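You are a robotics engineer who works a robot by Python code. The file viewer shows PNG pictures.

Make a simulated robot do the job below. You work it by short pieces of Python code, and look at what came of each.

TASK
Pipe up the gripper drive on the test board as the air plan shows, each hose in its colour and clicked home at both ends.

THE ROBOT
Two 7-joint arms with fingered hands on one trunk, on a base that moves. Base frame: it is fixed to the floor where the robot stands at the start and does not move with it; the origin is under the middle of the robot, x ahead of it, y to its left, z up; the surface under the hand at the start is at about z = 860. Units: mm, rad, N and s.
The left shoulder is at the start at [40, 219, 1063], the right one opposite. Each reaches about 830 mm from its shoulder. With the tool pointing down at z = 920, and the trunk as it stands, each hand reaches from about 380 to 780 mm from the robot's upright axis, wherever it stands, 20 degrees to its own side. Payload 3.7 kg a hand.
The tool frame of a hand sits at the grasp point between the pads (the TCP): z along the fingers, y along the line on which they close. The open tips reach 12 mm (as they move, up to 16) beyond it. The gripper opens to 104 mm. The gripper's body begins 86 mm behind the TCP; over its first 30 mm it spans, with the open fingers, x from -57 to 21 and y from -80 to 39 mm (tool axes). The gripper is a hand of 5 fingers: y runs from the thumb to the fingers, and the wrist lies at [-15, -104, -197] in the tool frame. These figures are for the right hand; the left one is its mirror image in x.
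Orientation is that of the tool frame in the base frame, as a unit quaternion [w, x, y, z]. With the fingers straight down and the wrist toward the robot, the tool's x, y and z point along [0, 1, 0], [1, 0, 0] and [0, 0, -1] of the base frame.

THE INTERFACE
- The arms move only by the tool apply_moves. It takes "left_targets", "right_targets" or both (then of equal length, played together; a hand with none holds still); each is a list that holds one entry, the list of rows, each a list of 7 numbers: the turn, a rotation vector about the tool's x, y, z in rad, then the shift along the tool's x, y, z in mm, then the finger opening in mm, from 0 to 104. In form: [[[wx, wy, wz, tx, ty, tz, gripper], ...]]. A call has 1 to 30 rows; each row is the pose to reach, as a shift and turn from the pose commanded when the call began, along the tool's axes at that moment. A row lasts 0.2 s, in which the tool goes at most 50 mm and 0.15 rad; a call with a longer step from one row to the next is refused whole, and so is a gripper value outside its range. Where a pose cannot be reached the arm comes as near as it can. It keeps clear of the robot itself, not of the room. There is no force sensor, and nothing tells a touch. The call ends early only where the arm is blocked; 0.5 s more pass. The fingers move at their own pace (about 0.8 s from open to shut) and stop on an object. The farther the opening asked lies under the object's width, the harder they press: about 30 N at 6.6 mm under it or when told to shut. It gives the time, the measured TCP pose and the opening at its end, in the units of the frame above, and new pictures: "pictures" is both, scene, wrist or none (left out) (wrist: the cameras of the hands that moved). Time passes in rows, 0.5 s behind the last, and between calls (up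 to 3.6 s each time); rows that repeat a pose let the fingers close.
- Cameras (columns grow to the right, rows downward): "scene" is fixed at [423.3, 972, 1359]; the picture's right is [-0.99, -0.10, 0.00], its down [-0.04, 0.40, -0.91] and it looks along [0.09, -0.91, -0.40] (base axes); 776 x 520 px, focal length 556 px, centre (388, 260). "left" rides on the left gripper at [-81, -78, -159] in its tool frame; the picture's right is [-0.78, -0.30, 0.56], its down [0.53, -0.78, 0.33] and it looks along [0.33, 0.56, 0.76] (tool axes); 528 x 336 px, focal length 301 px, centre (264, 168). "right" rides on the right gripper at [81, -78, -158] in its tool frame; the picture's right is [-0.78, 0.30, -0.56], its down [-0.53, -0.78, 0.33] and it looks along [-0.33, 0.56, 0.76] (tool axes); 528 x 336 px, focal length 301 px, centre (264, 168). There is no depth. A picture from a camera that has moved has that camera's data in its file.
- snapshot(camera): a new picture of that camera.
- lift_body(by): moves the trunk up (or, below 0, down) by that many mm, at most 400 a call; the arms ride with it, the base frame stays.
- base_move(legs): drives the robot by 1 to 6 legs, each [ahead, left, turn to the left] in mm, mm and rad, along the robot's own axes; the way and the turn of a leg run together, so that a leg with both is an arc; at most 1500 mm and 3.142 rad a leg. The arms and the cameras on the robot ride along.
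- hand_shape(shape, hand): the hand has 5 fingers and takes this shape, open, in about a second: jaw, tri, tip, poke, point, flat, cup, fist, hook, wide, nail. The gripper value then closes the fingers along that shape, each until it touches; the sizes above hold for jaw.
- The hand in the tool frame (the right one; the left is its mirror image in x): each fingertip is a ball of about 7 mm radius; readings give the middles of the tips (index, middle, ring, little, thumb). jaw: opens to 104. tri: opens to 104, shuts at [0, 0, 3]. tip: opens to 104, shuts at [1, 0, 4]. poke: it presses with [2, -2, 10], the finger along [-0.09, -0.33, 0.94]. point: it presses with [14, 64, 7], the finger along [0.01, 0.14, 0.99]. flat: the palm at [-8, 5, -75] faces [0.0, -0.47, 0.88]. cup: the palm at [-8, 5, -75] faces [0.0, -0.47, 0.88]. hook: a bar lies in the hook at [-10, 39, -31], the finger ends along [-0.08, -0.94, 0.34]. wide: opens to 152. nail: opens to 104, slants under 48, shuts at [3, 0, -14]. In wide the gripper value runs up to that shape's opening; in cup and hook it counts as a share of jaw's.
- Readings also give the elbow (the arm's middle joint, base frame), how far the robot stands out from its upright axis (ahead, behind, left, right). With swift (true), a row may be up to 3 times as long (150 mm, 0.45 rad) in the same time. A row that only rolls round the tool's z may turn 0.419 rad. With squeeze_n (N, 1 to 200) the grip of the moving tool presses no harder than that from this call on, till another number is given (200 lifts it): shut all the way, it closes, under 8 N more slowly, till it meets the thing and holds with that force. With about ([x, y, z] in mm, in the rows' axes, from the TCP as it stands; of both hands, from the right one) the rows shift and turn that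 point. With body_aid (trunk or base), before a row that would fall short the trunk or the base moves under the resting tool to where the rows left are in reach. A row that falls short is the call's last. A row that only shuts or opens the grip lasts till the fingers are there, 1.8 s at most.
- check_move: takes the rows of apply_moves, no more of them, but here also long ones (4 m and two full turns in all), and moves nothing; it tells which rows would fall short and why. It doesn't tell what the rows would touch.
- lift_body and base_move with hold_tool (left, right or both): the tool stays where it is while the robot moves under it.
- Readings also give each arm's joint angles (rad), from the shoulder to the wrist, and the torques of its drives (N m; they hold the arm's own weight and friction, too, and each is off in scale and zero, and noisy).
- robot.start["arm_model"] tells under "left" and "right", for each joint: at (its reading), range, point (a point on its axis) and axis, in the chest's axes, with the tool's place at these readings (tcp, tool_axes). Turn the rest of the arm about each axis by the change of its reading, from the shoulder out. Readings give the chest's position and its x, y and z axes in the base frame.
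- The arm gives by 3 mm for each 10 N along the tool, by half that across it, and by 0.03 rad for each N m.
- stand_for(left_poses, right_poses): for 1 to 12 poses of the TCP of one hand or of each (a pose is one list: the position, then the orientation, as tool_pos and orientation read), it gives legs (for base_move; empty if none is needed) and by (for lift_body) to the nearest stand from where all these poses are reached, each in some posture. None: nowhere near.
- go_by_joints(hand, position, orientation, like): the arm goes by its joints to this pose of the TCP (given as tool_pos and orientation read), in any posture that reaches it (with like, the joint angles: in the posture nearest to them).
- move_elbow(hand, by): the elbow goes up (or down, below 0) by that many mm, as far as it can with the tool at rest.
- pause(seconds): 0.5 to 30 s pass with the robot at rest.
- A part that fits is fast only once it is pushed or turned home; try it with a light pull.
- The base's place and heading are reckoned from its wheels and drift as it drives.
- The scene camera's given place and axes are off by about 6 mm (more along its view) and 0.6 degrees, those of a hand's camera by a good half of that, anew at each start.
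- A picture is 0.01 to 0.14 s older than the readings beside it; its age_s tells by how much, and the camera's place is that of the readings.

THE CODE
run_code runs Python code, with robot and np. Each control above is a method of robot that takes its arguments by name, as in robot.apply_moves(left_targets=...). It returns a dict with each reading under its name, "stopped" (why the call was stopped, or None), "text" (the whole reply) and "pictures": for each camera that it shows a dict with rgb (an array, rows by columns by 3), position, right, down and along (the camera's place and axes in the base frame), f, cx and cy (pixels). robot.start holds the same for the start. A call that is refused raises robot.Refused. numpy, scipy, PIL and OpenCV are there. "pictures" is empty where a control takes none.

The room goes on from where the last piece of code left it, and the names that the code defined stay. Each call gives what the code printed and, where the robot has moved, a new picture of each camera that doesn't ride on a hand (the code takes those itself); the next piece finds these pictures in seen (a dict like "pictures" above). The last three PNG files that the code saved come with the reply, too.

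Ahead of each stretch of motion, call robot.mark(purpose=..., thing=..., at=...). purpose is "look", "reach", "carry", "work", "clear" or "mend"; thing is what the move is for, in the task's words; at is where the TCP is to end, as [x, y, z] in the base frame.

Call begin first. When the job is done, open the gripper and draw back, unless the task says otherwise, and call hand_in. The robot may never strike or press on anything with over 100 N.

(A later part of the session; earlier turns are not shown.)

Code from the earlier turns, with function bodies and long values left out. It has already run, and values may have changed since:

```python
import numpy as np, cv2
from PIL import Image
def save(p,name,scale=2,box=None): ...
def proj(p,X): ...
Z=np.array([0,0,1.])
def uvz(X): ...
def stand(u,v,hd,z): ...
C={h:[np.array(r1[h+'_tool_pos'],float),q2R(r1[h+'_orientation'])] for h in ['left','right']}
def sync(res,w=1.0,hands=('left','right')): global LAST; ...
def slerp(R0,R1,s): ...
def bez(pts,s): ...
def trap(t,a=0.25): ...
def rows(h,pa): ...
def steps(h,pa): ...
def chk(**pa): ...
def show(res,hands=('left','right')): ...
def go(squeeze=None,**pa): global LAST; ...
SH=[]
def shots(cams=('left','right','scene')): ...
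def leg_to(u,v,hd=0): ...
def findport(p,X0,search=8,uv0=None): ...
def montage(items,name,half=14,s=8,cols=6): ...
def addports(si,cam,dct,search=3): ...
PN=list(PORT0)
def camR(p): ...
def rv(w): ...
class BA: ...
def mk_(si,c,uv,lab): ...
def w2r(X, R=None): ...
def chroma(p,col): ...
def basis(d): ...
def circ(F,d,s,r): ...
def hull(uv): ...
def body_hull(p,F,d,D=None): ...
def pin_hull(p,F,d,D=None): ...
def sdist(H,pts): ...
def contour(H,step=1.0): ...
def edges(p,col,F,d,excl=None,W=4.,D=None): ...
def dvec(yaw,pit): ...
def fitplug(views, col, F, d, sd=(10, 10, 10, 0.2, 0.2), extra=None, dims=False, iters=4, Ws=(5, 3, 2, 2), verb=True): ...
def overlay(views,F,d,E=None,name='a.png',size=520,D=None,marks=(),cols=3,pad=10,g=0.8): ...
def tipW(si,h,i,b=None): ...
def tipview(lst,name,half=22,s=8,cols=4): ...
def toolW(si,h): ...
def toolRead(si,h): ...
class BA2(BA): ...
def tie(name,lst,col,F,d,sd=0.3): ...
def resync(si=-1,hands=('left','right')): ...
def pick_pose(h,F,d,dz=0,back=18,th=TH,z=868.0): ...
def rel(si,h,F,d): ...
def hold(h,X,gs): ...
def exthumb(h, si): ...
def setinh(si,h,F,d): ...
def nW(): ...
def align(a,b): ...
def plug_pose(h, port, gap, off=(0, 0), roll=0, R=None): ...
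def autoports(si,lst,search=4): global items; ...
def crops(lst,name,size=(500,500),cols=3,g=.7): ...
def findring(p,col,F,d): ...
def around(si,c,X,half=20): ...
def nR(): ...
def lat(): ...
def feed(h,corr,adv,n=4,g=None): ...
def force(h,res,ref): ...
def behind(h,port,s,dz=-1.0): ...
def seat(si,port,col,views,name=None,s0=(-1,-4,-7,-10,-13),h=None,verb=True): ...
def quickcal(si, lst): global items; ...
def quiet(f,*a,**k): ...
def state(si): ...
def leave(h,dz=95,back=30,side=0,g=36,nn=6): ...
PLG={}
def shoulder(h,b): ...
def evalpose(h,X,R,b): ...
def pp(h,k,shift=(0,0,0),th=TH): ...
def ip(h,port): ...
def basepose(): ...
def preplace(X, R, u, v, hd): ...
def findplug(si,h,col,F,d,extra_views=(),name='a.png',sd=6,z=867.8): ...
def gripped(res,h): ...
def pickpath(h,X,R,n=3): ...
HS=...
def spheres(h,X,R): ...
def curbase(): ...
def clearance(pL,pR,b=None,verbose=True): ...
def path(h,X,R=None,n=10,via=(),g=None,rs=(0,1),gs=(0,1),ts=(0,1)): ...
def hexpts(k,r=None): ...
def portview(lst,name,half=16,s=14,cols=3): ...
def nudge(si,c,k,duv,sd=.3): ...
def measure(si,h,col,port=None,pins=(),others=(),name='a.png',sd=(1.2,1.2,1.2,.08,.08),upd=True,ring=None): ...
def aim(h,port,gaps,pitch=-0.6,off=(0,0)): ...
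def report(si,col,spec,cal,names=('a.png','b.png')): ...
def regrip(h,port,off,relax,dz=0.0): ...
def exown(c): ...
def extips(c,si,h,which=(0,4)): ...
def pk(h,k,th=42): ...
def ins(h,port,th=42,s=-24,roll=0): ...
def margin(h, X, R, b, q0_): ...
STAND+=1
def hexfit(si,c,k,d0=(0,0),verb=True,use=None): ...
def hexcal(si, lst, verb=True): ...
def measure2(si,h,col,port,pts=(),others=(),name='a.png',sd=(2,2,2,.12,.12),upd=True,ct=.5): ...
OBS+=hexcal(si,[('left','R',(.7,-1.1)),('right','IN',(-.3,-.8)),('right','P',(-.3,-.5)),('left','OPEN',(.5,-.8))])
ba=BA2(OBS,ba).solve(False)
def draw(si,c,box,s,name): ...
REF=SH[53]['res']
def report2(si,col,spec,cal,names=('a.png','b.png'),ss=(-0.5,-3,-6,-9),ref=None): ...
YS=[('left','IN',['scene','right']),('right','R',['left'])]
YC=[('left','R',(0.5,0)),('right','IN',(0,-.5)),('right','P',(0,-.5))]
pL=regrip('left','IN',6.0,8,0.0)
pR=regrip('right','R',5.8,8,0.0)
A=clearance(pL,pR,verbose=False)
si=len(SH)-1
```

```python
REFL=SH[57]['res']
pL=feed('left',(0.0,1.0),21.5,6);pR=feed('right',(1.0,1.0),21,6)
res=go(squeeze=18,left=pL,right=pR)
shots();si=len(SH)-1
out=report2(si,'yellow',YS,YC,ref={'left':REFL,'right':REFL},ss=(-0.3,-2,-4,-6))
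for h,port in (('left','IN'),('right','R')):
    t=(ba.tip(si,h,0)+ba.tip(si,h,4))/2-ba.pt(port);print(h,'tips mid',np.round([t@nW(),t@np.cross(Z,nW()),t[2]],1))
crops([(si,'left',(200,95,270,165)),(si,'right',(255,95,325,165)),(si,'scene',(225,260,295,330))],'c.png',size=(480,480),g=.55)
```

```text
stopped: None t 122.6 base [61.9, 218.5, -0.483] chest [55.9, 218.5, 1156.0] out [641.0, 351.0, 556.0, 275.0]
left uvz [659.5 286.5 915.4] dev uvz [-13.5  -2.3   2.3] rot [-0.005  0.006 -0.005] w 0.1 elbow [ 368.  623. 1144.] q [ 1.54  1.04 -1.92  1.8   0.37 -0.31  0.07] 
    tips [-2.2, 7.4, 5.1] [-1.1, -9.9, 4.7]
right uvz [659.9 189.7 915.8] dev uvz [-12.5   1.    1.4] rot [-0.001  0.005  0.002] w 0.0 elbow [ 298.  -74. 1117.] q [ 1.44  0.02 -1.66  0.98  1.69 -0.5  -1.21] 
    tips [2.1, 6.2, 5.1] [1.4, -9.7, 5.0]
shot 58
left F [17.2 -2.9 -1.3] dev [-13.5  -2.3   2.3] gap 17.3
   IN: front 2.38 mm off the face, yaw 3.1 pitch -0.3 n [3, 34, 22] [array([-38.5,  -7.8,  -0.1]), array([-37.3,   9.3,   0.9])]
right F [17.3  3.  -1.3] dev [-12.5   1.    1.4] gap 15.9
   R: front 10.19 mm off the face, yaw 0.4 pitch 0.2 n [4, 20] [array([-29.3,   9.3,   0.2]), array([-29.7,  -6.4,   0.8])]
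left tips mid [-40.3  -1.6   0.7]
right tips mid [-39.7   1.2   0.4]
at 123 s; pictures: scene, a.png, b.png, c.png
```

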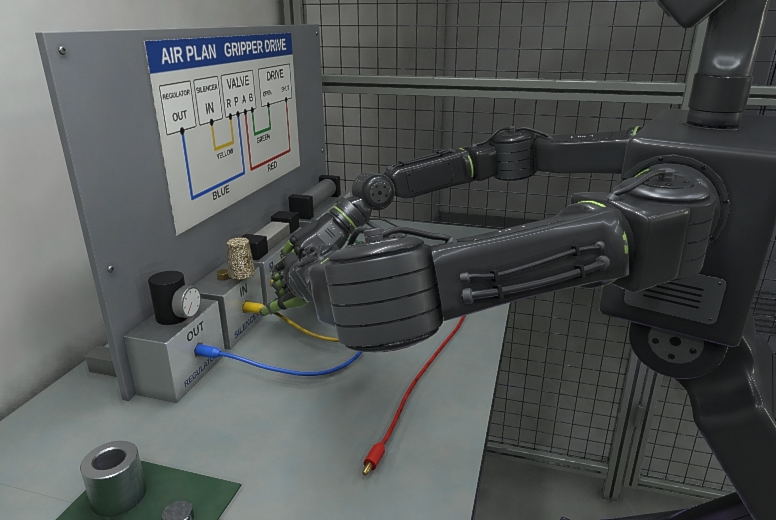

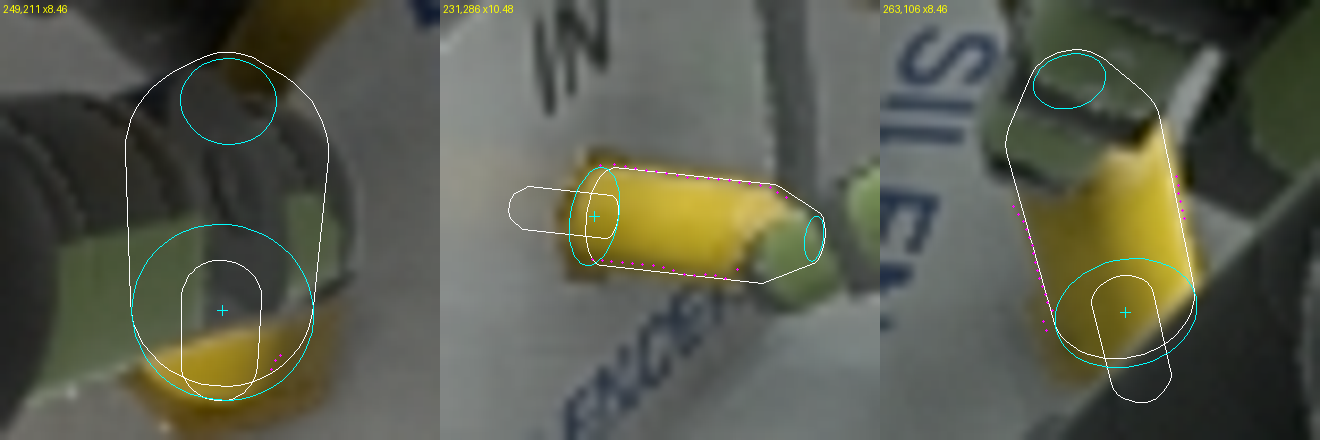

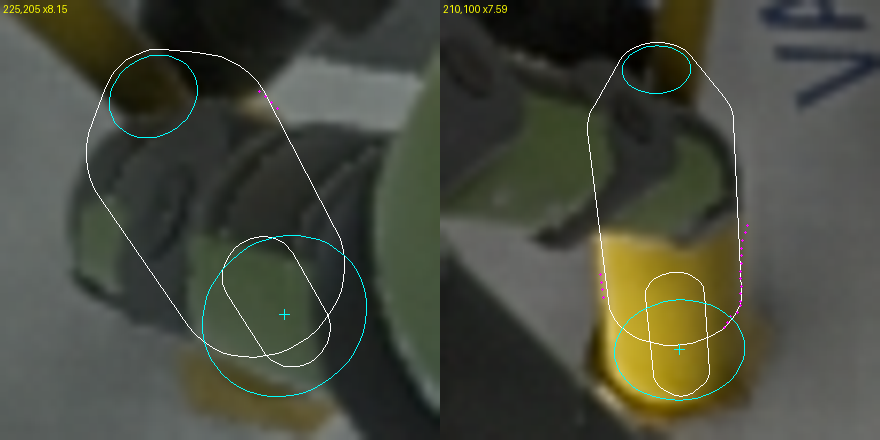

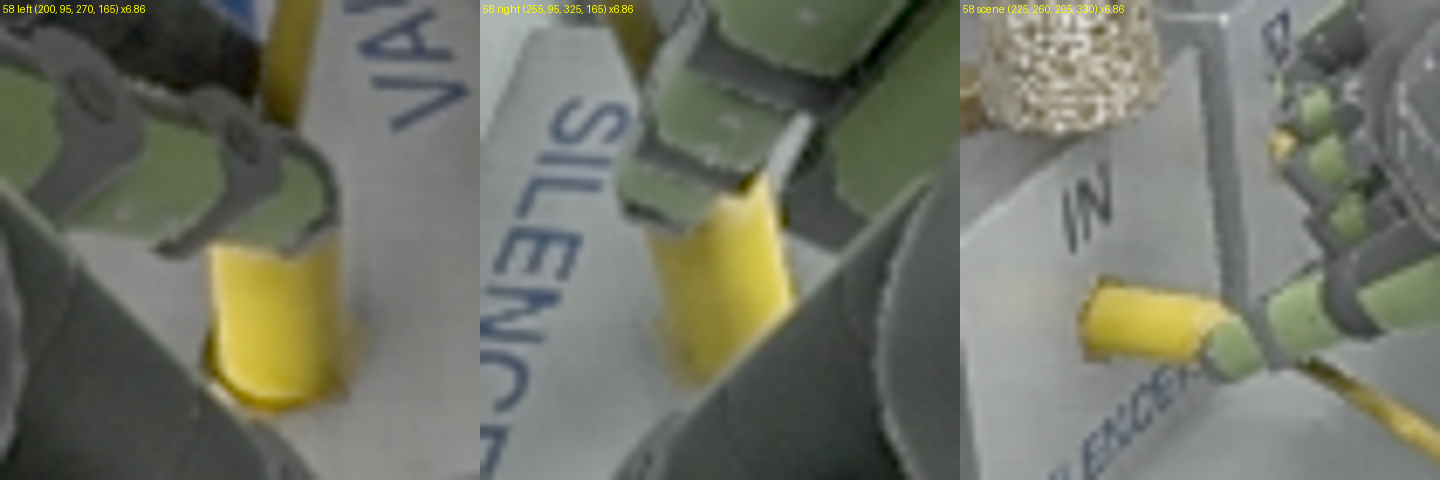

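```python
def pulltest(h,port,s=-22,relax=9,pull=(3,6,9.5),dz=0.):
    p0,R=C[h];n=nR();X=behind(h,port,s,dz);a=p0-n*relax
    return [(a,R,0),(a,R,26),(a*.4+X*.6,R,27),(X,R,27)]+[(X,R,0)]*4+[(X-n*q,R,0) for q in pull]
pL=pulltest('left','IN',-22);pR=pulltest('right','R',-21)
A=clearance(pL,pR,verbose=False);print(A[:,7].round(0),A[:,12].round(0))
robot.mark(purpose='work',thing='yellow hose plugs, light pull',at=[float(v) for v in pL[-1][0]])
res=go(squeeze=10,left=pL,right=pR)
shots();si=len(SH)-1
out=report2(si,'yellow',YS,YC,ref={'left':REFL,'right':REFL},ss=(-0.3,-2,-4))
for h,port in (('left','IN'),('right','R')):
    t=(ba.tip(si,h,0)+ba.tip(si,h,4))/2-ba.pt(port);print(h,'tips mid',np.round([t@nW(),t@np.cross(Z,nW()),t[2]],1))
crops([(si,'left',(200,95,270,165)),(si,'right',(255,95,325,165)),(si,'scene',(225,260,295,330))],'c.png',size=(480,480),g=.55)
```

```text
[22. 22. 13.  6.  6.  6.  6.  6.  9. 12. 16.] [14. 14. 15. 16. 16. 16. 16. 16. 16. 16. 16.]
stopped: None t 127.1 base [62.2, 218.4, -0.481] chest [65.7, 217.1, 1155.9] out [655.0, 346.0, 560.0, 273.0]
left uvz [669.6 289.  912.2] dev uvz [-0.4  0.2  0.1] rot [-0.002 -0.002  0.002] w 14.0 elbow [ 367.  627. 1144.] q [ 1.52  1.05 -1.9   1.8   0.36 -0.32  0.07] 
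    tips [-1.1, 11.2, 2.6] [0.0, -13.5, 1.7]
right uvz [672.9 186.1 913.9] dev uvz [ 2.2 -1.6  0.5] rot [-0.007 -0.005 -0.002] w 13.4 elbow [ 299.  -73. 1116.] q [ 1.44  0.02 -1.64  0.98  1.66 -0.49 -1.2 ] 
    tips [0.6, 12.4, 4.4] [-2.7, -13.2, 1.8]
shot 59
left F [-4.8  1.   0.7] dev [-0.4  0.2  0.1] gap 24.7
   IN: front -0.05 mm off the face, yaw -1.0 pitch -0.1 n [29, 25, 14] [array([-31. , -10.8,  -0.3]), array([-31.8,  13.7,   1. ])]
right F [-10.2   0.4  -0.3] dev [ 2.2 -1.6  0.5] gap 25.6
   R: front 1.44 mm off the face, yaw 2.4 pitch 0.9 n [39, 19] [array([-24.5,  13.1,   0.1]), array([-26.1, -12.3,   4.5])]
left tips mid [-31.3   1.9   0.6]
right tips mid [-26.7  -0.7   2. ]
at 127 s; pictures: scene, a.png, b.png, c.png
```

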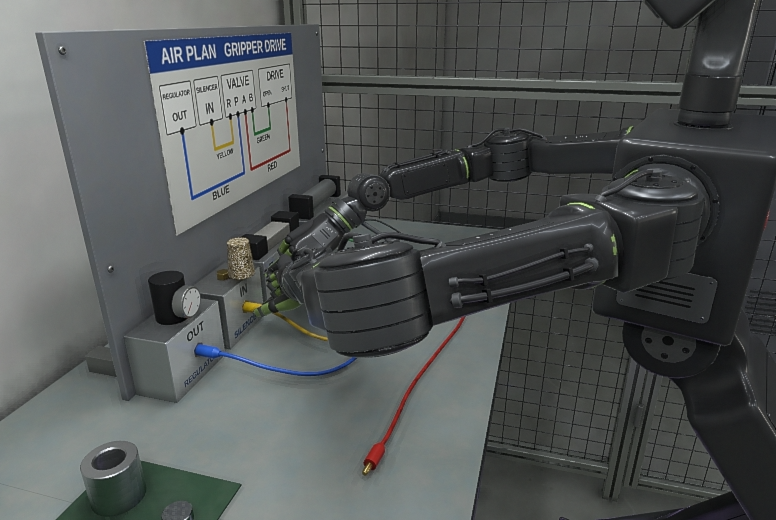

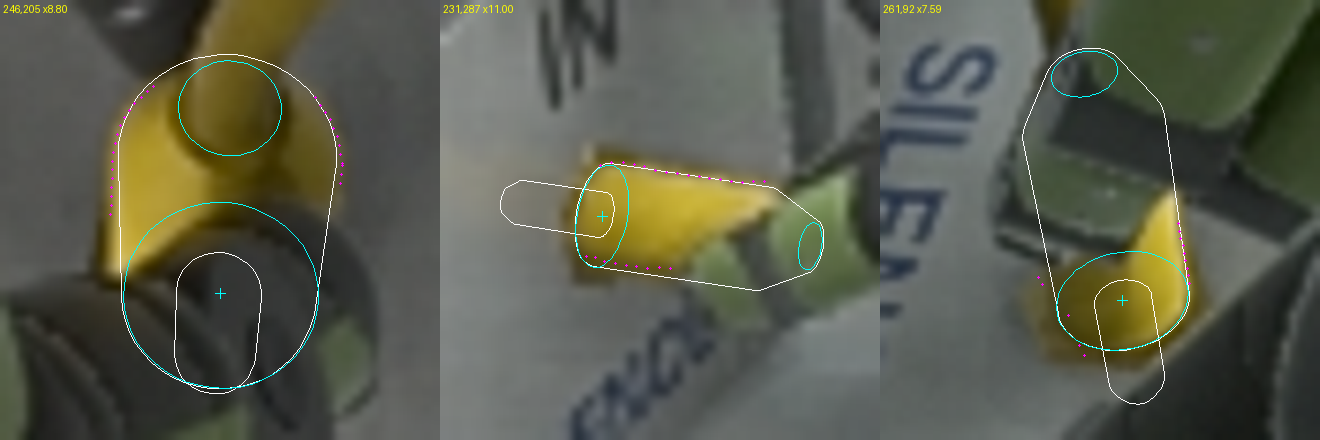

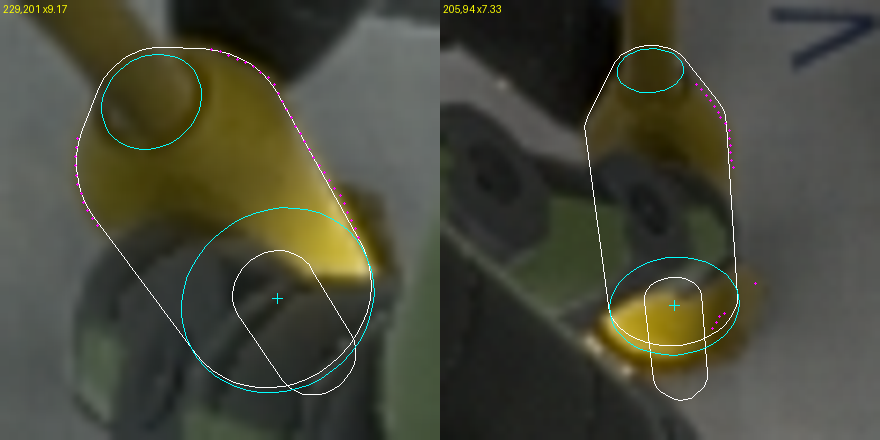

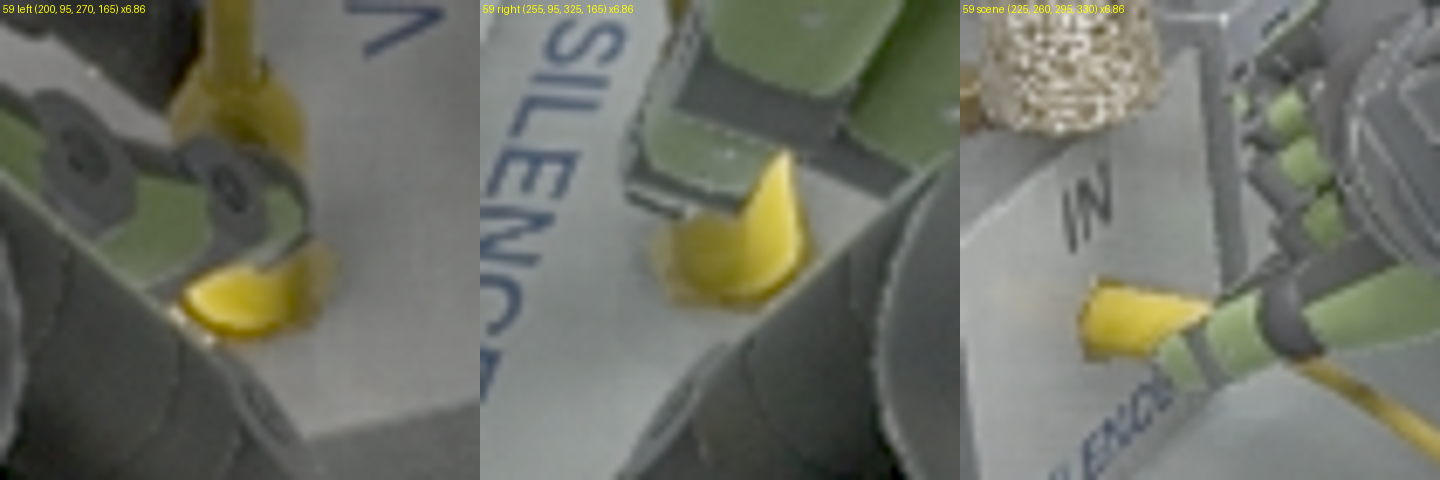

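```python
for k,nm in (('redL','a.png'),('redR','b.png')):
    F,d=PLG[k];v=[(ba.cam(59 if k=='redL' else 54,'scene'),None)]
    F2,d2,E,D=fitplug(v,'red',F,d,sd=(5,5,.3,.15,.012),Ws=(3,2,2),iters=3);overlay(v,F2,d2,E,nm,size=360);print(k,uvz(F).round(1),uvz(F2).round(1))
qL=np.array([1.13,0.89,-1.45,1.96,0.37,-1.87,0.96]);qR=np.array([1.33,0.82,-1.63,1.56,0.45,-0.94,0.42])
for (u,v,hd) in [(-40,260,0),(-80,260,0),(-120,260,0),(-160,260,0),(-200,260,0),(-120,220,0),(-160,220,0),(-120,260,-8),(-160,280,-5),(-120,220,8),(-160,200,8)]:
    b=stand(u,v,hd,1156);o=[]
    for h,k,q_ in (('left','redL',qL),('right','redR',qR)):
        e,m,j,q,W=margin(h,*pk(h,k),b,q_);ev=evalpose(h,*pk(h,k),b);o.append(f'err {e:.1f} m {m:.2f} j{j} q4 {q[3]:.2f} q6 {q[5]:.2f} reach {ev[0]:.0f} bend0 {ev[3]:.2f} ev {uvz(ev[2])[1]:.0f}')
    print((u,v,hd),' | '.join(o))
print('insert')
for (u,v,hd) in [(30,190,3),(10,190,3),(0,180,3),(0,200,5),(-10,170,3),(-20,160,3),(-20,140,0),(10,220,8),(-30,120,0)]:
    b=stand(u,v,hd,1156);o=[]
    for h,port in (('left','A'),('right','SHUT')):
        for s in (-52,-10):
            ev=evalpose(h,*ins(h,port,s=s),b);o.append(f'{ev[0]:.0f} {ev[3]:.2f} ev {uvz(ev[2])[1]:.0f}')
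    print((u,v,hd),' | '.join(o))
```

```text
red front [495.36 464.61 867.98] uvz [402.88 546.75 867.98] yaw 73.6 pitch 0.1 sig [0.26 0.49 0.3 ] [0.9 0.7] n [60] rms [np.float64(0.28)] []
redL [402.8 546.6 868. ] [402.9 546.7 868. ]
red front [325.11 -96.28 867.97] uvz [337.18 -35.71 867.97] yaw -106.8 pitch -0.2 sig [0.62 1.48 0.3 ] [2.3 0.7] n [29] rms [np.float64(0.36)] []
redR [337.2 -35.6 868. ] [337.2 -35.7 868. ]
(-40, 260, 0) err 0.0 m 0.33 j6 q4 2.18 q6 -1.67 reach 320 bend0 1.76 ev 697 | err 0.0 m 0.21 j6 q4 2.28 q6 -1.80 reach 292 bend0 2.01 ev -170
(-80, 260, 0) err 0.0 m 0.35 j6 q4 2.03 q6 -1.65 reach 356 bend0 1.67 ev 687 | err 0.0 m 0.27 j6 q4 2.15 q6 -1.74 reach 327 bend0 1.93 ev -164
(-120, 260, 0) err 0.0 m 0.37 j6 q4 1.88 q6 -1.63 reach 393 bend0 1.58 ev 675 | err 0.0 m 0.32 j6 q4 2.00 q6 -1.68 reach 363 bend0 1.84 ev -155
(-160, 260, 0) err 0.0 m 0.48 j6 q4 1.71 q6 -1.53 reach 430 bend0 1.49 ev 659 | err 0.0 m 0.38 j6 q4 1.85 q6 -1.63 reach 400 bend0 1.76 ev -143
(-200, 260, 0) err 0.0 m 0.53 j6 q4 1.53 q6 -1.48 reach 468 bend0 1.40 ev 639 | err 0.0 m 0.44 j6 q4 1.68 q6 -1.57 reach 438 bend0 1.67 ev -127
(-120, 220, 0) err 0.0 m 0.47 j6 q4 1.90 q6 -1.53 reach 388 bend0 1.50 ev 661 | err 0.0 m 0.32 j6 q4 1.96 q6 -1.69 reach 374 bend0 1.90 ev -162
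(-160, 220, 0) err 0.0 m 0.51 j6 q4 1.73 q6 -1.50 reach 426 bend0 1.42 ev 645 | err 0.0 m 0.37 j6 q4 1.81 q6 -1.64 reach 410 bend0 1.81 ev -152
(-120, 260, -8) err 0.0 m 0.42 j6 q4 2.00 q6 -1.59 reach 364 bend0 1.63 ev 682 | err 0.0 m 0.37 j6 q4 1.88 q6 -1.64 reach 392 bend0 1.78 ev -147
(-160, 280, -5) err 0.0 m 0.38 j6 q4 1.78 q6 -1.63 reach 415 bend0 1.56 ev 671 | err 0.0 m 0.42 j6 q4 1.78 q6 -1.58 reach 415 bend0 1.69 ev -131
(-120, 220, 8) err 0.0 m 0.48 j6 q4 1.77 q6 -1.52 reach 418 bend0 1.45 ev 650 | err 0.0 m 0.26 j6 q4 2.08 q6 -1.74 reach 345 bend0 1.96 ev -167
(-160, 200, 8) err 0.0 m 0.60 j6 q4 1.60 q6 -1.41 reach 455 bend0 1.33 ev 622 | err 0.0 m 0.31 j6 q4 1.91 q6 -1.69 reach 387 bend0 1.90 ev -162
insert
(30, 190, 3) 520 0.51 ev 450 | 558 0.49 ev 419 | 529 0.91 ev -299 | 565 0.98 ev -270
(10, 190, 3) 538 0.50 ev 437 | 577 0.51 ev 398 | 546 0.94 ev -287 | 582 1.04 ev -249
(0, 180, 3) 544 0.49 ev 429 | 582 0.52 ev 386 | 550 0.93 ev -290 | 586 1.04 ev -248
(0, 200, 5) 558 0.49 ev 423 | 597 0.54 ev 370 | 554 0.98 ev -273 | 590 1.09 ev -231
(-10, 170, 3) 549 0.49 ev 420 | 589 0.54 ev 372 | 554 0.92 ev -292 | 591 1.05 ev -247
(-20, 160, 3) 555 0.50 ev 410 | 595 0.57 ev 356 | 558 0.92 ev -294 | 596 1.06 ev -243
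(-20, 140, 0) 538 0.49 ev 417 | 578 0.54 ev 374 | 559 0.89 ev -306 | 598 1.04 ev -251
(10, 220, 8) 568 0.49 ev 421 | 606 0.00 ev nan | 549 1.00 ev -262 | 584 1.10 ev -227
(-30, 120, 0) 542 0.50 ev 405 | 583 0.56 ev 359 | 561 0.86 ev -315 | 600 1.02 ev -256
at 127 s; pictures: a.png, b.png
```

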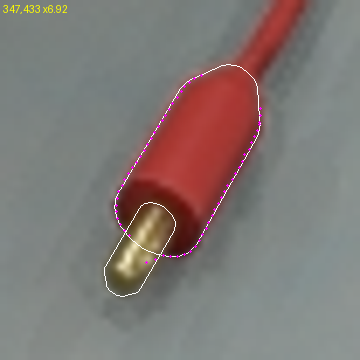

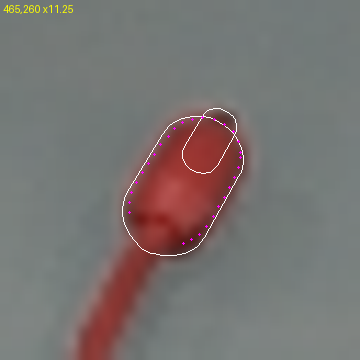

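```python
def equiv(pa,st): return [(*preplace(X,R,*st),g) for X,R,g in pa]
def seg(a,b,n,via=(),rs=(0,1)):
    w=lambda t,q:np.clip((t-q[0])/(q[1]-q[0]),0,1)
    return [(bez([a[0],*via,b[0]],trap(i/n)),slerp(a[1],b[1],trap(w(i/n,rs),.2)),30) for i in range(1,n+1)]
for st in [(10,205,5),(-5,195,4),(20,215,5)]:
    b=stand(*st,1156);o=[]
    for h,k,q_ in (('left','redL',qL),('right','redR',qR)):
        e,m,j,q,W=margin(h,*pk(h,k),b,q_);ev=evalpose(h,*pk(h,k),b);o.append(f'err {e:.1f} m {m:.2f} j{j} q4 {q[3]:.2f} q6 {q[5]:.2f} el {uvz(W[3]).round(0)}')
    for h,port in (('left','A'),('right','SHUT')):
        for s in (-52,-10):
            ev=evalpose(h,*ins(h,port,s=s),b);o.append(f'{ev[0]:.0f} ev {uvz(ev[2])[1]:.0f}')
    print(st,' | '.join(o))
    T={}
    for h,k,port in (('left','redL','A'),('right','redR','SHUT')):
        P_=pk(h,k);I_=ins(h,port,s=-45);I2=ins(h,port,s=-10)
        pe=preplace(*P_,*st)
        T[h]=seg(C[h],pe,12,via=[C[h][0]-nR()*60+Z*100,pe[0]+Z*100])+equiv(seg(P_,I_,14,via=[P_[0]+Z*100,I_[0]-nR()*90+Z*60])+[(*I2,30)],st)
    print(robot.check_move(**{h+'_targets':[rows(h,T[h])] for h in T})['text'][:700])
```

```text
(10, 205, 5) err 0.0 m 0.21 j4 q4 2.30 q6 -1.72 el [ 207.  686. 1116.] | err 0.0 m 0.10 j4 q4 2.41 q6 -1.83 el [ 373.  -71. 1217.] | 551 ev 432 | 589 ev 386 | 548 ev -274 | 584 ev -237
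right hand would fall short: row 8, 9, 10, 15, 16, 17, 18, 19, 20, 21 (row 8: joint 4 at its end (1 is at the shoulder); short by 14.0 mm and 0.035 rad; another posture of the arm reaches the last pose; with body_aid the robot looks for a place from which the rows are in reach)
left fingertips at the last pose, as now bent (base frame): [[576.0, -244.0, 910.0], [555.0, -215.0, 962.0], [561.0, -217.0, 979.0], [567.0, -219.0, 990.0], [589.0, -224.0, 912.0]]
right fingertips at the last pose, as now bent (base frame): [[427.0, -473.0, 909.0], [389.0, -467.0, 961.0], [394.0, -474.0, 978.0], [398.0, -477.0, 990.0], [413.0, -496.0, 912.0]]
(-5, 195, 4) err 0.0 m 0.25 j4 q4 2.27 q6 -1.68 el [ 183.  681. 1104.] | err 0.0 m 0.17 j4 q4 2.34 q6 -1.81 el [ 354.  -79. 1220.] | 557 ev 422 | 596 ev 369 | 558 ev -272 | 595 ev -226
right hand would fall short: row 16, 17, 18, 19 (row 16: joint 4 at its end (1 is at the shoulder); short by 27.0 mm and 0.14 rad; another posture of the arm reaches the last pose; with body_aid the robot looks for a place from which the rows are in reach)
left fingertips at the last pose, as now bent (base frame): [[602.0, -234.0, 910.0], [580.0, -206.0, 962.0], [587.0, -207.0, 979.0], [593.0, -209.0, 990.0], [614.0, -214.0, 912.0]]
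right fingertips at the last pose, as now bent (base frame): [[457.0, -466.0, 909.0], [419.0, -461.0, 961.0], [424.0, -467.0, 978.0], [429.0, -470.0, 990.0], [444.0, -489.0, 913.0]]
(20, 215, 5) err 0.0 m 0.18 j4 q4 2.33 q6 -1.70 el [ 246.  677. 1158.] | err 0.1 m 0.06 j4 q4 2.45 q6 -1.85 el [ 382.  -68. 1213.] | 546 ev 439 | 584 ev 398 | 545 ev -270 | 580 ev -236
right hand would fall short: row 8, 9, 10, 14, 15, 16, 17, 18, 19, 20, 21, 22 (row 8: joint 4 at its end (1 is at the shoulder); short by 39.0 mm and 0.105 rad; another posture of the arm reaches the last pose; with body_aid the robot looks for a place from which the rows are in reach)
left fingertips at the last pose, as now bent (base frame): [[562.0, -247.0, 910.0], [541.0, -218.0, 962.0], [547.0, -220.0, 979.0], [554.0, -222.0, 990.0], [575.0, -227.0, 912.0]]
right fingertips at the last pose, as now bent (base frame): [[413.0, -476.0, 909.0], [375.0, -470.0, 961.0], [380.0, -477.0, 978.0], [385.0, -480.0, 990.0], [400.0, -499.0, 912.0]]
at 127 s; pictures: scene
```

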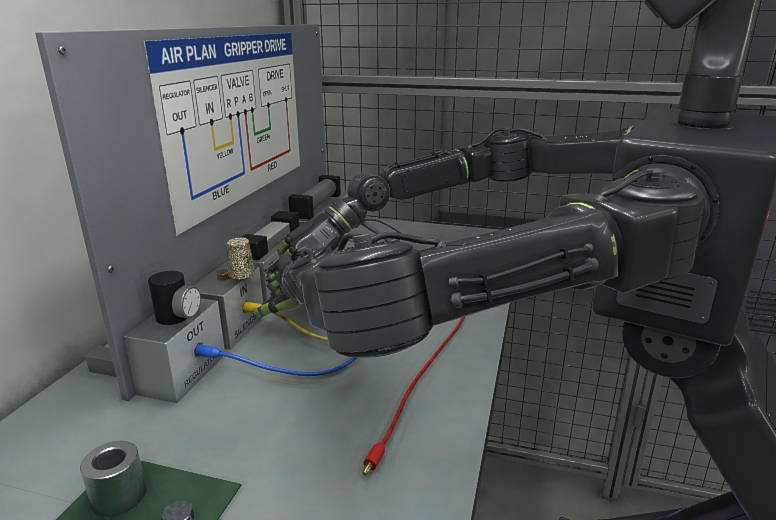

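```python
n=nR();PS=(-140,190,4)
def away(h,X,nn=5,R=None):
    p0,R0=C[h];R=R0 if R is None else R
    return [(p0+n*1.5,R0,27)]+[(bez([p0,p0+Z*55-n*22,X],trap((i+1)/nn)),slerp(R0,R,max(0,(i-.5)/(nn-1.5))),36) for i in range(nn)]
pL=away('left',C['left'][0]-n*70+Z*80+lat()*25);pR=away('right',C['right'][0]-n*105+Z*75-lat()*35)
A=clearance(pL,pR,verbose=False);print(A[:,6:13].round(0));print(steps('left',pL),steps('right',pR))
print(evalpose('right',*pR[-1][:2],stand(*PS,1156)))
T={}
for h,k in (('left','redL'),('right','redR')):
    pe=preplace(*pk(h,k),*PS);T[h]=seg(C[h],pe,12,via=[C[h][0]-nR()*60+Z*100,pe[0]+Z*60])
t=robot.check_move(**{h+'_targets':[rows(h,T[h])] for h in T})['text'];print(t[:200]);assert t.startswith('every')
assert A[:,7].min()>8
robot.mark(purpose='clear',thing='yellow hose',at=[float(v) for v in pL[-1][0]])
res=go(left=pL,right=pR)
shots();si=len(SH)-1
crops([around(si,'left',ba.pt('IN')-nW()*15,40),around(si,'left',ba.pt('R')-nW()*15,40),around(si,'right',ba.pt('IN')-nW()*15,40),around(si,'right',ba.pt('R')-nW()*15,40),around(si,'scene',ba.pt('R')/2+ba.pt('IN')/2-nW()*15,40)],'a.png',size=(400,400))
```

```text
[[ -4.  14.  50.  -4.  47.  56.  16.]
 [ -1.  21.  61.  -2.  50.  67.  16.]
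 [ 14.   7.  86.  17.  64.  92.  22.]
 [ 37.  14. 107.  46.  90. 112.  37.]
 [ 60.  38. 124.  84. 125. 126.  62.]
 [ 70.  49. 130. 102. 143. 131.  76.]]
(np.float64(29.2), 0.0) (np.float64(41.0), 0.0)
(np.float64(529.4562377233036), np.float64(0.4761675639378291), array([ 185.4943, -168.3254, 1149.2253]), np.float64(0.607771542668425))
every row is in reach
left fingertips at the last pose, as now bent (base frame): [[708.0, 215.0, 869.0], [677.0, 197.0, 920.0], [680.0, 203.0, 937.0], [682.0, 209.0, 948.0], [689.0, 230.0, 870.0]]
ri
Traceback (most recent call last):
  File "code110", line 13, in <module>
    assert A[:,7].min()>8
           ^^^^^^^^^^^^^^
AssertionError
at 127 s; pictures: scene
```

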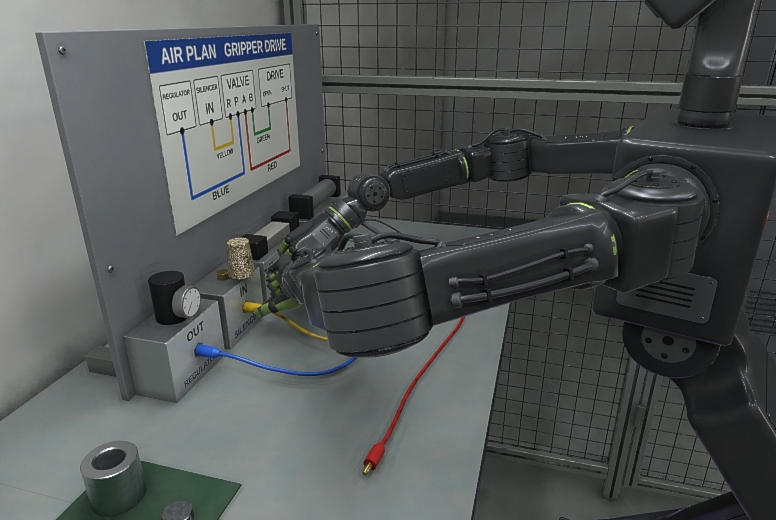

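```python
hs0=HS.copy();HS[-1]=HS[0];A=clearance(pL,pR,verbose=False);HS[:]=hs0;print(A[:,7].round(0));assert A[:,7].min()>10
robot.mark(purpose='clear',thing='yellow hose',at=[float(v) for v in pL[-1][0]])
res=go(left=pL,right=pR)
shots();si=len(SH)-1
crops([around(si,'left',ba.pt('IN')-nW()*15,40),around(si,'left',ba.pt('R')-nW()*15,40),around(si,'right',ba.pt('IN')-nW()*15,40),around(si,'right',ba.pt('R')-nW()*15,40),around(si,'scene',ba.pt('R')/2+ba.pt('IN')/2-nW()*15,40)],'a.png',size=(400,400))
```

```text
[14. 21. 27. 40. 62. 73.]
stopped: None t 128.9 base [62.2, 218.4, -0.483] chest [63.7, 218.0, 1159.2] out [564.0, 346.0, 590.0, 376.0]
left uvz [600.2 313.1 990.8] dev uvz [-0.1 -1.6 -1.3] rot [-0.002 -0.     0.001] w 35.5 elbow [ 315.  674. 1184.] q [ 1.85  1.26 -2.03  2.15  0.63 -0.48 -0.12] 
    tips [0.1, 24.6, 3.4] [-0.4, -26.0, 3.0]
right uvz [564.8 152.9 986.7] dev uvz [-0.5 -1.1 -1.7] rot [-0.003  0.    -0.003] w 34.9 elbow [ 256. -175. 1198.] q [ 1.71  0.36 -1.8   1.66  1.31 -0.48 -0.53] 
    tips [0.0, 25.2, 4.5] [0.0, -26.1, 2.3]
shot 60
at 129 s; pictures: scene, a.png
```

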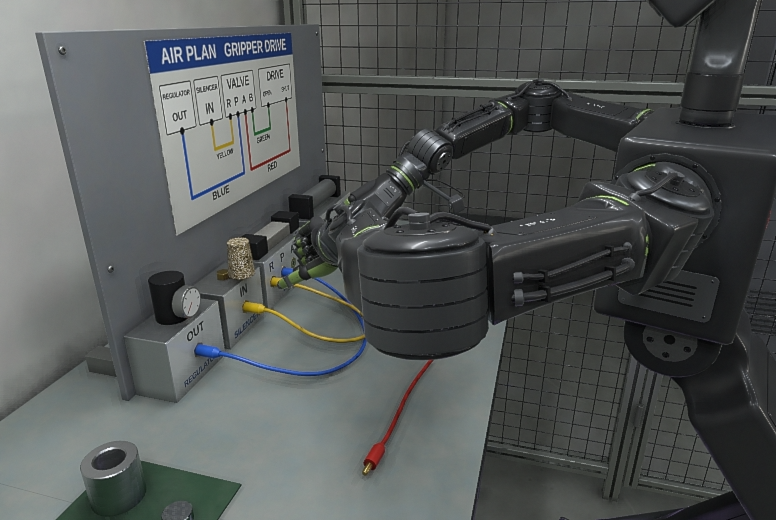

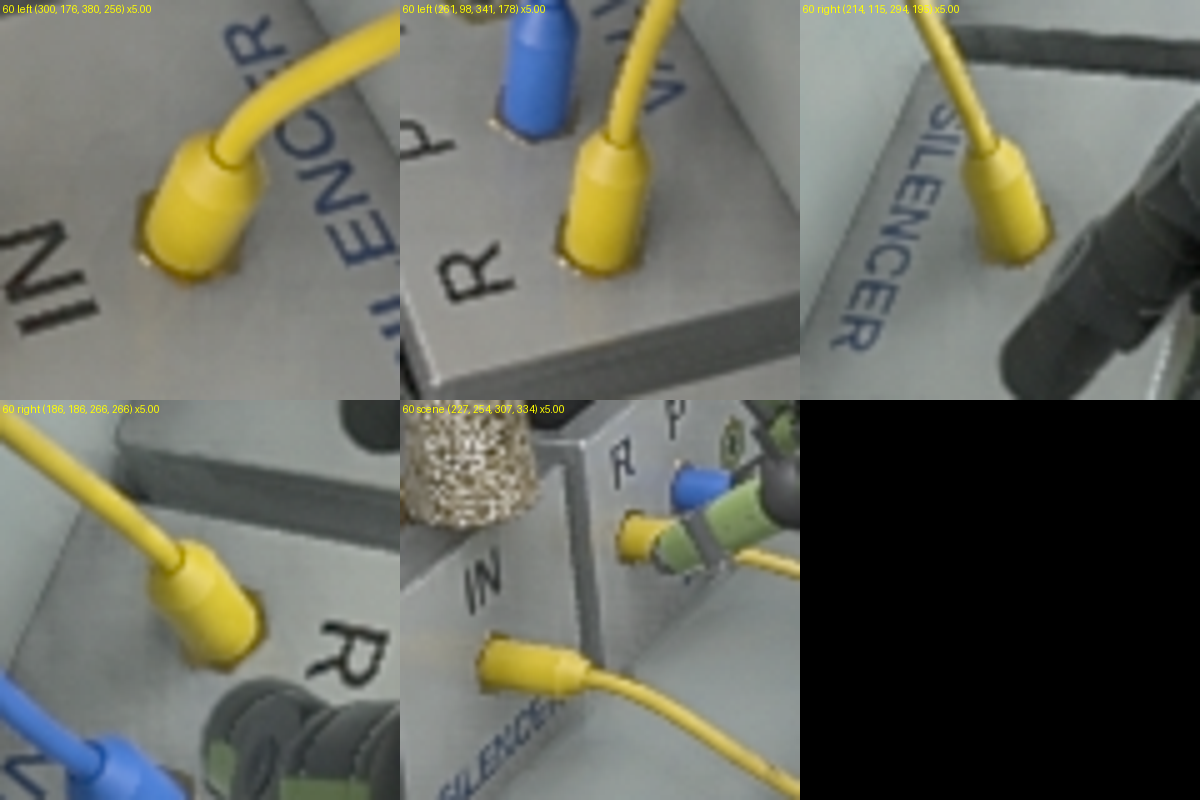

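```python
hexcal(si,[('left','R',(0,0)),('left','P',(0,0)),('left','IN',(0,0)),('right','R',(0,0)),('right','IN',(0,0))],verb=False)
for port in ('IN','R'): seat(si,port,'yellow',['left','right'],s0=(-1,-3))
leg=leg_to(*PS);print(leg)
robot.mark(purpose='reach',thing='red hose',at=[float(v) for v in pk('left','redL')[0]])
res=robot.base_move(legs=[leg],hold_tool='right')
STAND+=1;sync(res);show(res)
if res['stopped']: print(res['text'])
shots();si=len(SH)-1
save(SH[si]['left'],'a.png',2);save(SH[si]['right'],'b.png',2)
for c in ('left','right'): print(c,{k:proj(ba.cam(si,c),ba.pt(k)).round(0) for k in PN})
```

```text
60 left P too few
IN: front -0.58 mm off the face, yaw -1.8 pitch -0.2 n 89 
R: front -0.46 mm off the face, yaw 0.7 pitch 0.9 n 88 
[-157.2263344849483, -54.73390123921094, 0.37042626324636574]
stopped: None t 133.0 base [-109.8, 207.3, -0.095] chest [-104.3, 210.3, 1157.8] out [719.0, 347.0, 589.0, 421.0]
left uvz [361.8 485.7 990.6] dev uvz [0. 0. 0.] rot [ 0. -0.  0.] w 35.5 elbow [ -38.  713. 1180.] q [ 1.86  1.26 -2.03  2.15  0.64 -0.48 -0.12] 
    tips [0.1, 24.6, 3.4] [-0.4, -26.0, 3.0]
right uvz [562.3 159.7 987.3] dev uvz [0. 0. 0.] rot [-0. -0. -0.] w 34.9 elbow [ 216. -137. 1172.] q [ 1.63  0.49 -1.72  1.21  1.64 -0.53 -0.97] 
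    tips [0.0, 25.2, 4.5] [0.0, -26.1, 2.3]
shot 61
left {'OUT': array([280., 194.]), 'IN': array([259., 124.]), 'R': array([246.,  76.]), 'P': array([240.,  57.]), 'A': array([234.,  38.]), 'B': array([229.,  19.]), 'OPEN': array([216., -25.]), 'SHUT': array([201., -75.])}
right {'OUT': array([282.,  99.]), 'IN': array([255., 170.]), 'R': array([227., 240.]), 'P': array([212., 279.]), 'A': array([195., 324.]), 'B': array([175., 376.]), 'OPEN': array([106., 556.]), 'SHUT': array([-61., 988.])}
at 133 s; pictures: scene, a.png, b.png
```

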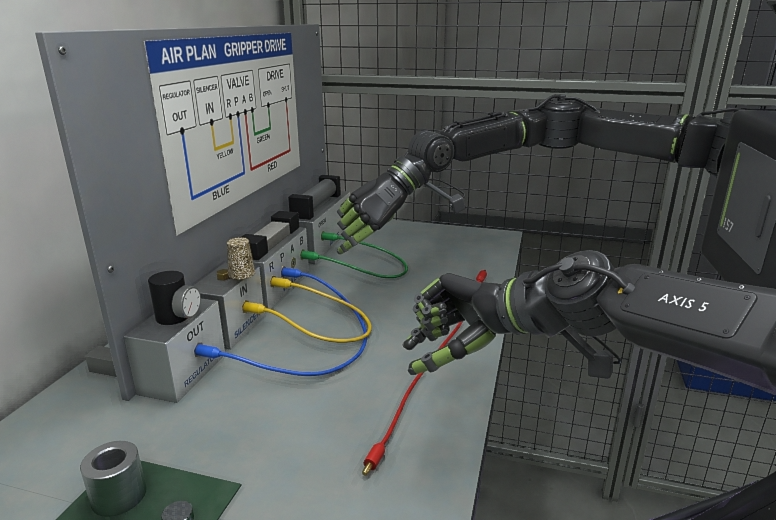

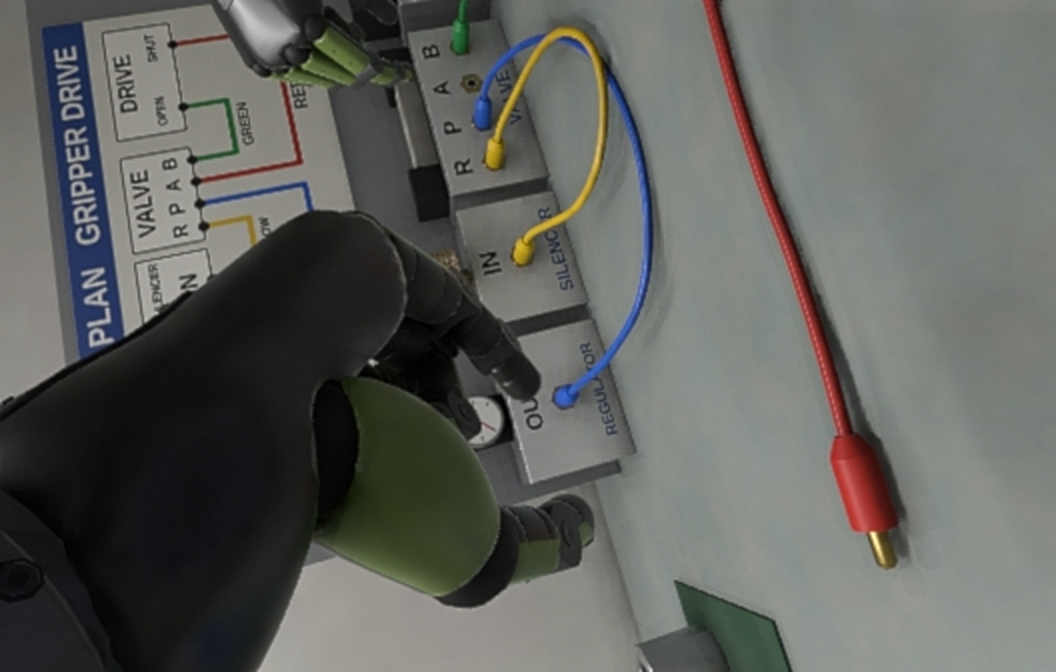

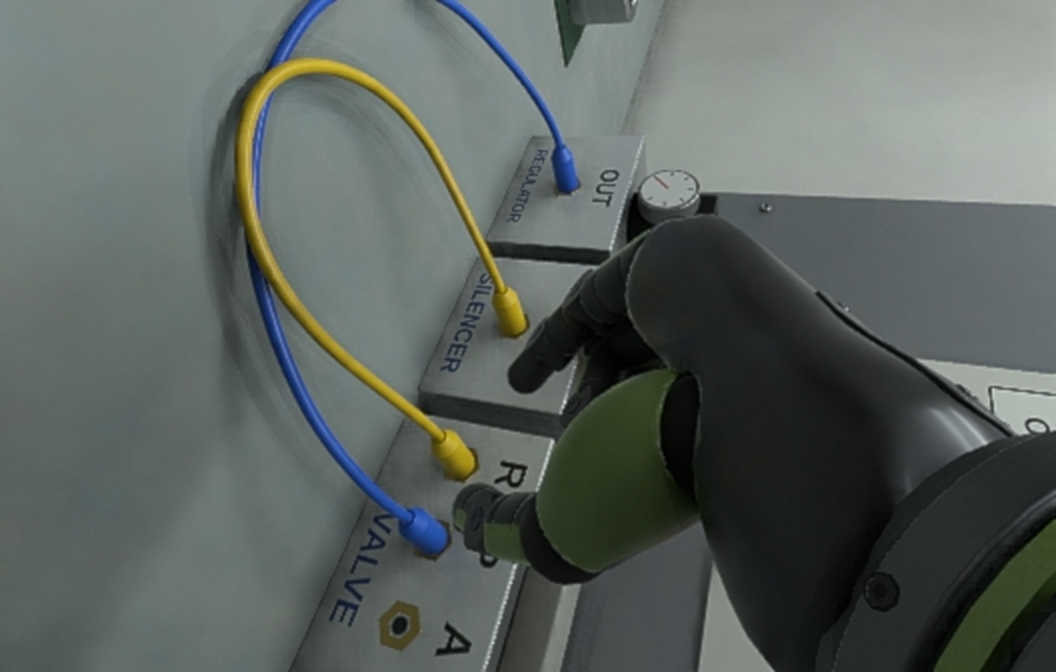

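```python
n0=len(OBS)
for c,k,uv in [('left','A',(235.8,41.7)),('right','A',(200,312.5))]:
    p=ba.cam(si,c);u=findport(p,ba.pt(k),3,uv0=np.array(uv,float));OBS.append((si,c,k,u));print(c,k,u.round(1))
OBS.append((si,'left','OUT',np.array([282.,197.5]),1.0));OBS.append((si,'right','OUT',np.array([284.,92.5]),1.5))
ba=BA2(OBS,ba).solve(False);print(ba.g(('st',4)),ba.sig[ba.ix[('st',4)]])
portview([(si,'left','A'),(si,'left','OUT'),(si,'left','IN'),(si,'right','A'),(si,'right','P'),(si,'right','OUT')],'a.png',half=14,s=12)
FL,dL=findplug(si,'left','red',*PLG['redL'],name='b.png',sd=3)
XL,RL=pick_pose('left',FL,dL,dz=40,back=19,th=42);XR,RR=pick_pose('right',*PLG['redR'],dz=40,back=19,th=42)
N=15
pL=path('left',XL,RL,N,via=[np.r_[XL[:2],975]],g=36,rs=(0,.85));pR=path('right',XR,RR,N,via=[np.r_[XR[:2],985]],g=36)
A=clearance(pL,pR);chk(left=pL,right=pR)
```

```text
left A [235.6  41.7]
right A [199.9 312.7]
[-1.2873 -8.6495 -0.0059] [1.2161 1.2445 0.0049]
red front [491.74 463.72 868.05] uvz [399.48 545.22 868.05] yaw 72.6 pitch -0.3 sig [0.47 0.17 0.28] [1.1 0.6] n [119] rms [np.float64(0.26)] []
   L uvz        R uvz       | L board sil table | R board sil table | hands elbowR reachL reachR bendL bendR span
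[[ 363.  487.  990.  557.  156.  987.  306.  343.  128.  110.  154.  130.  280. -140.  328.  518.   54.   60.  384.]
 [ 369.  494.  987.  517.  125.  986.  302.  336.  127.  149.  200.  129.  280. -178.  327.  463.   68.   67.  398.]
 [ 379.  506.  978.  456.   78.  981.  296.  328.  120.  213.  273.  123.  295. -215.  335.  389.   88.   96.  434.]
 [ 387.  515.  966.  405.   40.  970.  290.  323.  109.  268.  333.  113.  258. -226.  351.  340.  107.  128.  476.]
 [ 392.  522.  952.  369.   12.  956.  277.  311.   94.  300.  368.   99.  221. -219.  372.  321.  125.  157.  510.]
 [ 396.  526.  934.  347.   -5.  937.  268.  301.   76.  316.  385.   80.  188. -199.  398.  330.  138.  181.  533.]
 [ 397.  528.  917.  340.  -10.  918.  265.  299.   60.  317.  386.   61.  162. -175.  409.  360.  141.  195.  541.]
 [ 397.  528.  911.  339.  -11.  912.  265.  299.   54.  314.  384.   54.  155. -165.  411.  375.  140.  199.  542.]]
left max step (np.float64(9.6), 0.107)
right max step (np.float64(39.4), 0.136)
every row is in reach
left fingertips at the last pose, as now bent (base frame): [[510.0, 443.0, 910.0], [474.0, 424.0, 953.0], [473.0, 431.0, 971.0], [474.0, 437.0, 983.0], [462.0, 457.0, 911.0]]
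right fingertips at the last pose, as now bent (base frame): [[355.0, -81.0, 908.0], [335.0, -45.0, 952.0], [330.0, -52.0, 969.0], [328.0, -55.0, 982.0], [306.0, -66.0, 909.0]]
at 133 s; pictures: scene, a.png, b.png
```

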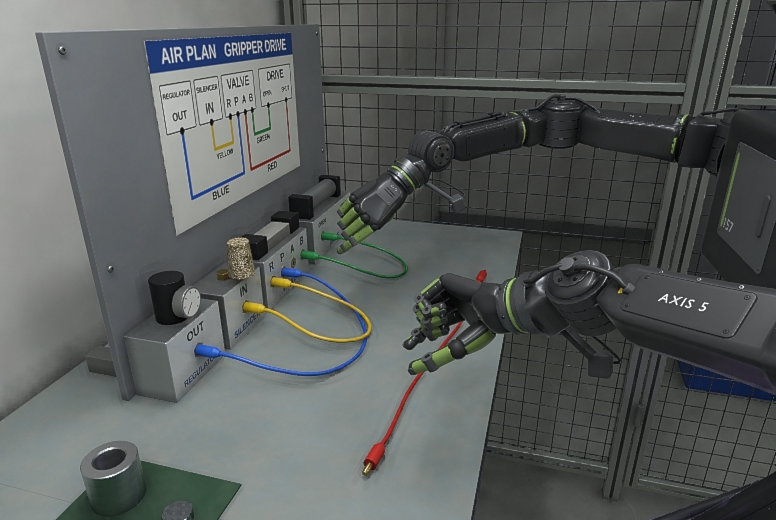

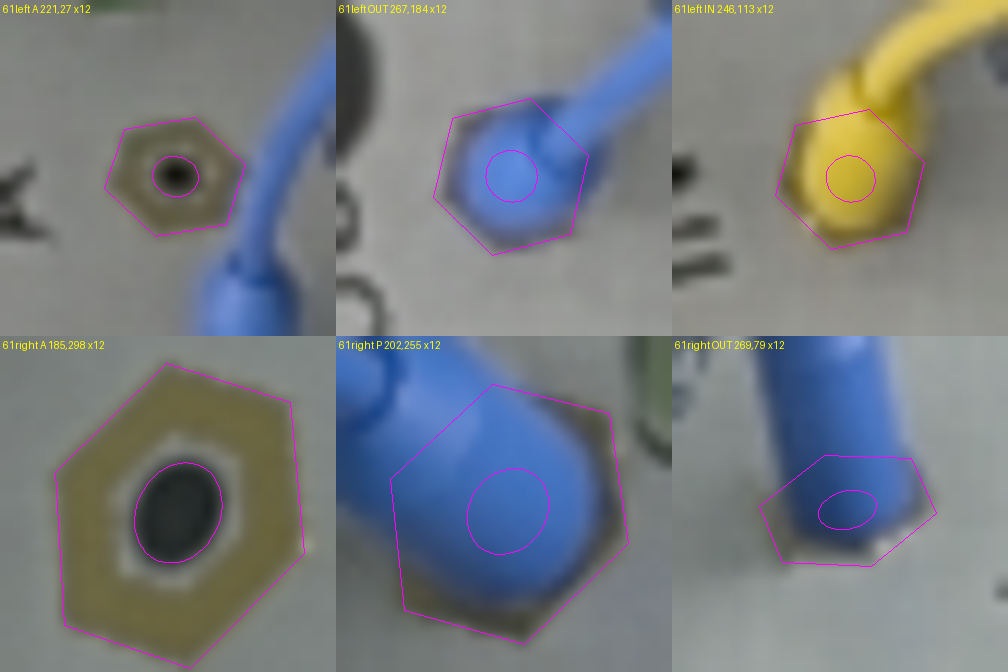

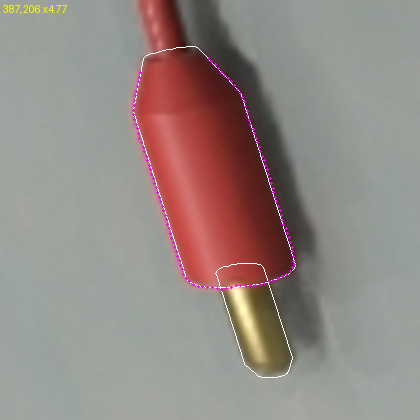

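```python
robot.mark(purpose='reach',thing='red hose plugs',at=[float(v) for v in XL-Z*41])
res=go(left=pL,right=pR)
shots();si=len(SH)-1
FL,dL=findplug(si,'left','red',FL,dL,name='a.png',sd=3);FR,dR=findplug(si,'right','red',*PLG['redR'],name='b.png')
im=Image.new('RGB',(1056,336));im.paste(Image.fromarray(SH[si]['left']['rgb']),(0,0));im.paste(Image.fromarray(SH[si]['right']['rgb']),(528,0));im.resize((1584,504)).save('c.png')
```

```text
stopped: None t 137.1 base [-109.7, 207.3, -0.095] chest [-103.6, 209.1, 1154.3] out [611.0, 348.0, 502.0, 441.0]
left uvz [397.1 527.6 912.2] dev uvz [-0.1 -0.1  1. ] rot [ 0.001 -0.003  0.003] w 35.5 elbow [  99.  639. 1149.] q [ 1.57  0.78 -1.84  1.82  0.54 -1.41  0.8 ] 
    tips [0.1, 24.6, 3.4] [-0.4, -26.0, 3.0]
right uvz [339.9 -10.7 910.6] dev uvz [ 0.7  0.1 -0.9] rot [ 0.002  0.004 -0.   ] w 34.9 elbow [ 206. -157. 1154.] q [ 1.58  0.56 -1.88  1.96  0.79 -1.95  1.32] 
    tips [0.0, 25.2, 4.5] [0.0, -26.1, 2.3]
shot 62
red front [491.22 463.23 868.  ] uvz [399.05 544.64 868.  ] yaw 72.5 pitch -0.2 sig [0.35 0.46 0.27] [0.5 0.6] n [99] rms [np.float64(0.2)] []
red front [323.59 -99.77 867.92] uvz [336.32 -39.42 867.92] yaw -106.6 pitch -0.2 sig [0.13 0.58 0.27] [0.5 0.6] n [94] rms [np.float64(0.16)] []
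at 137 s; pictures: scene, a.png, b.png, c.png
```

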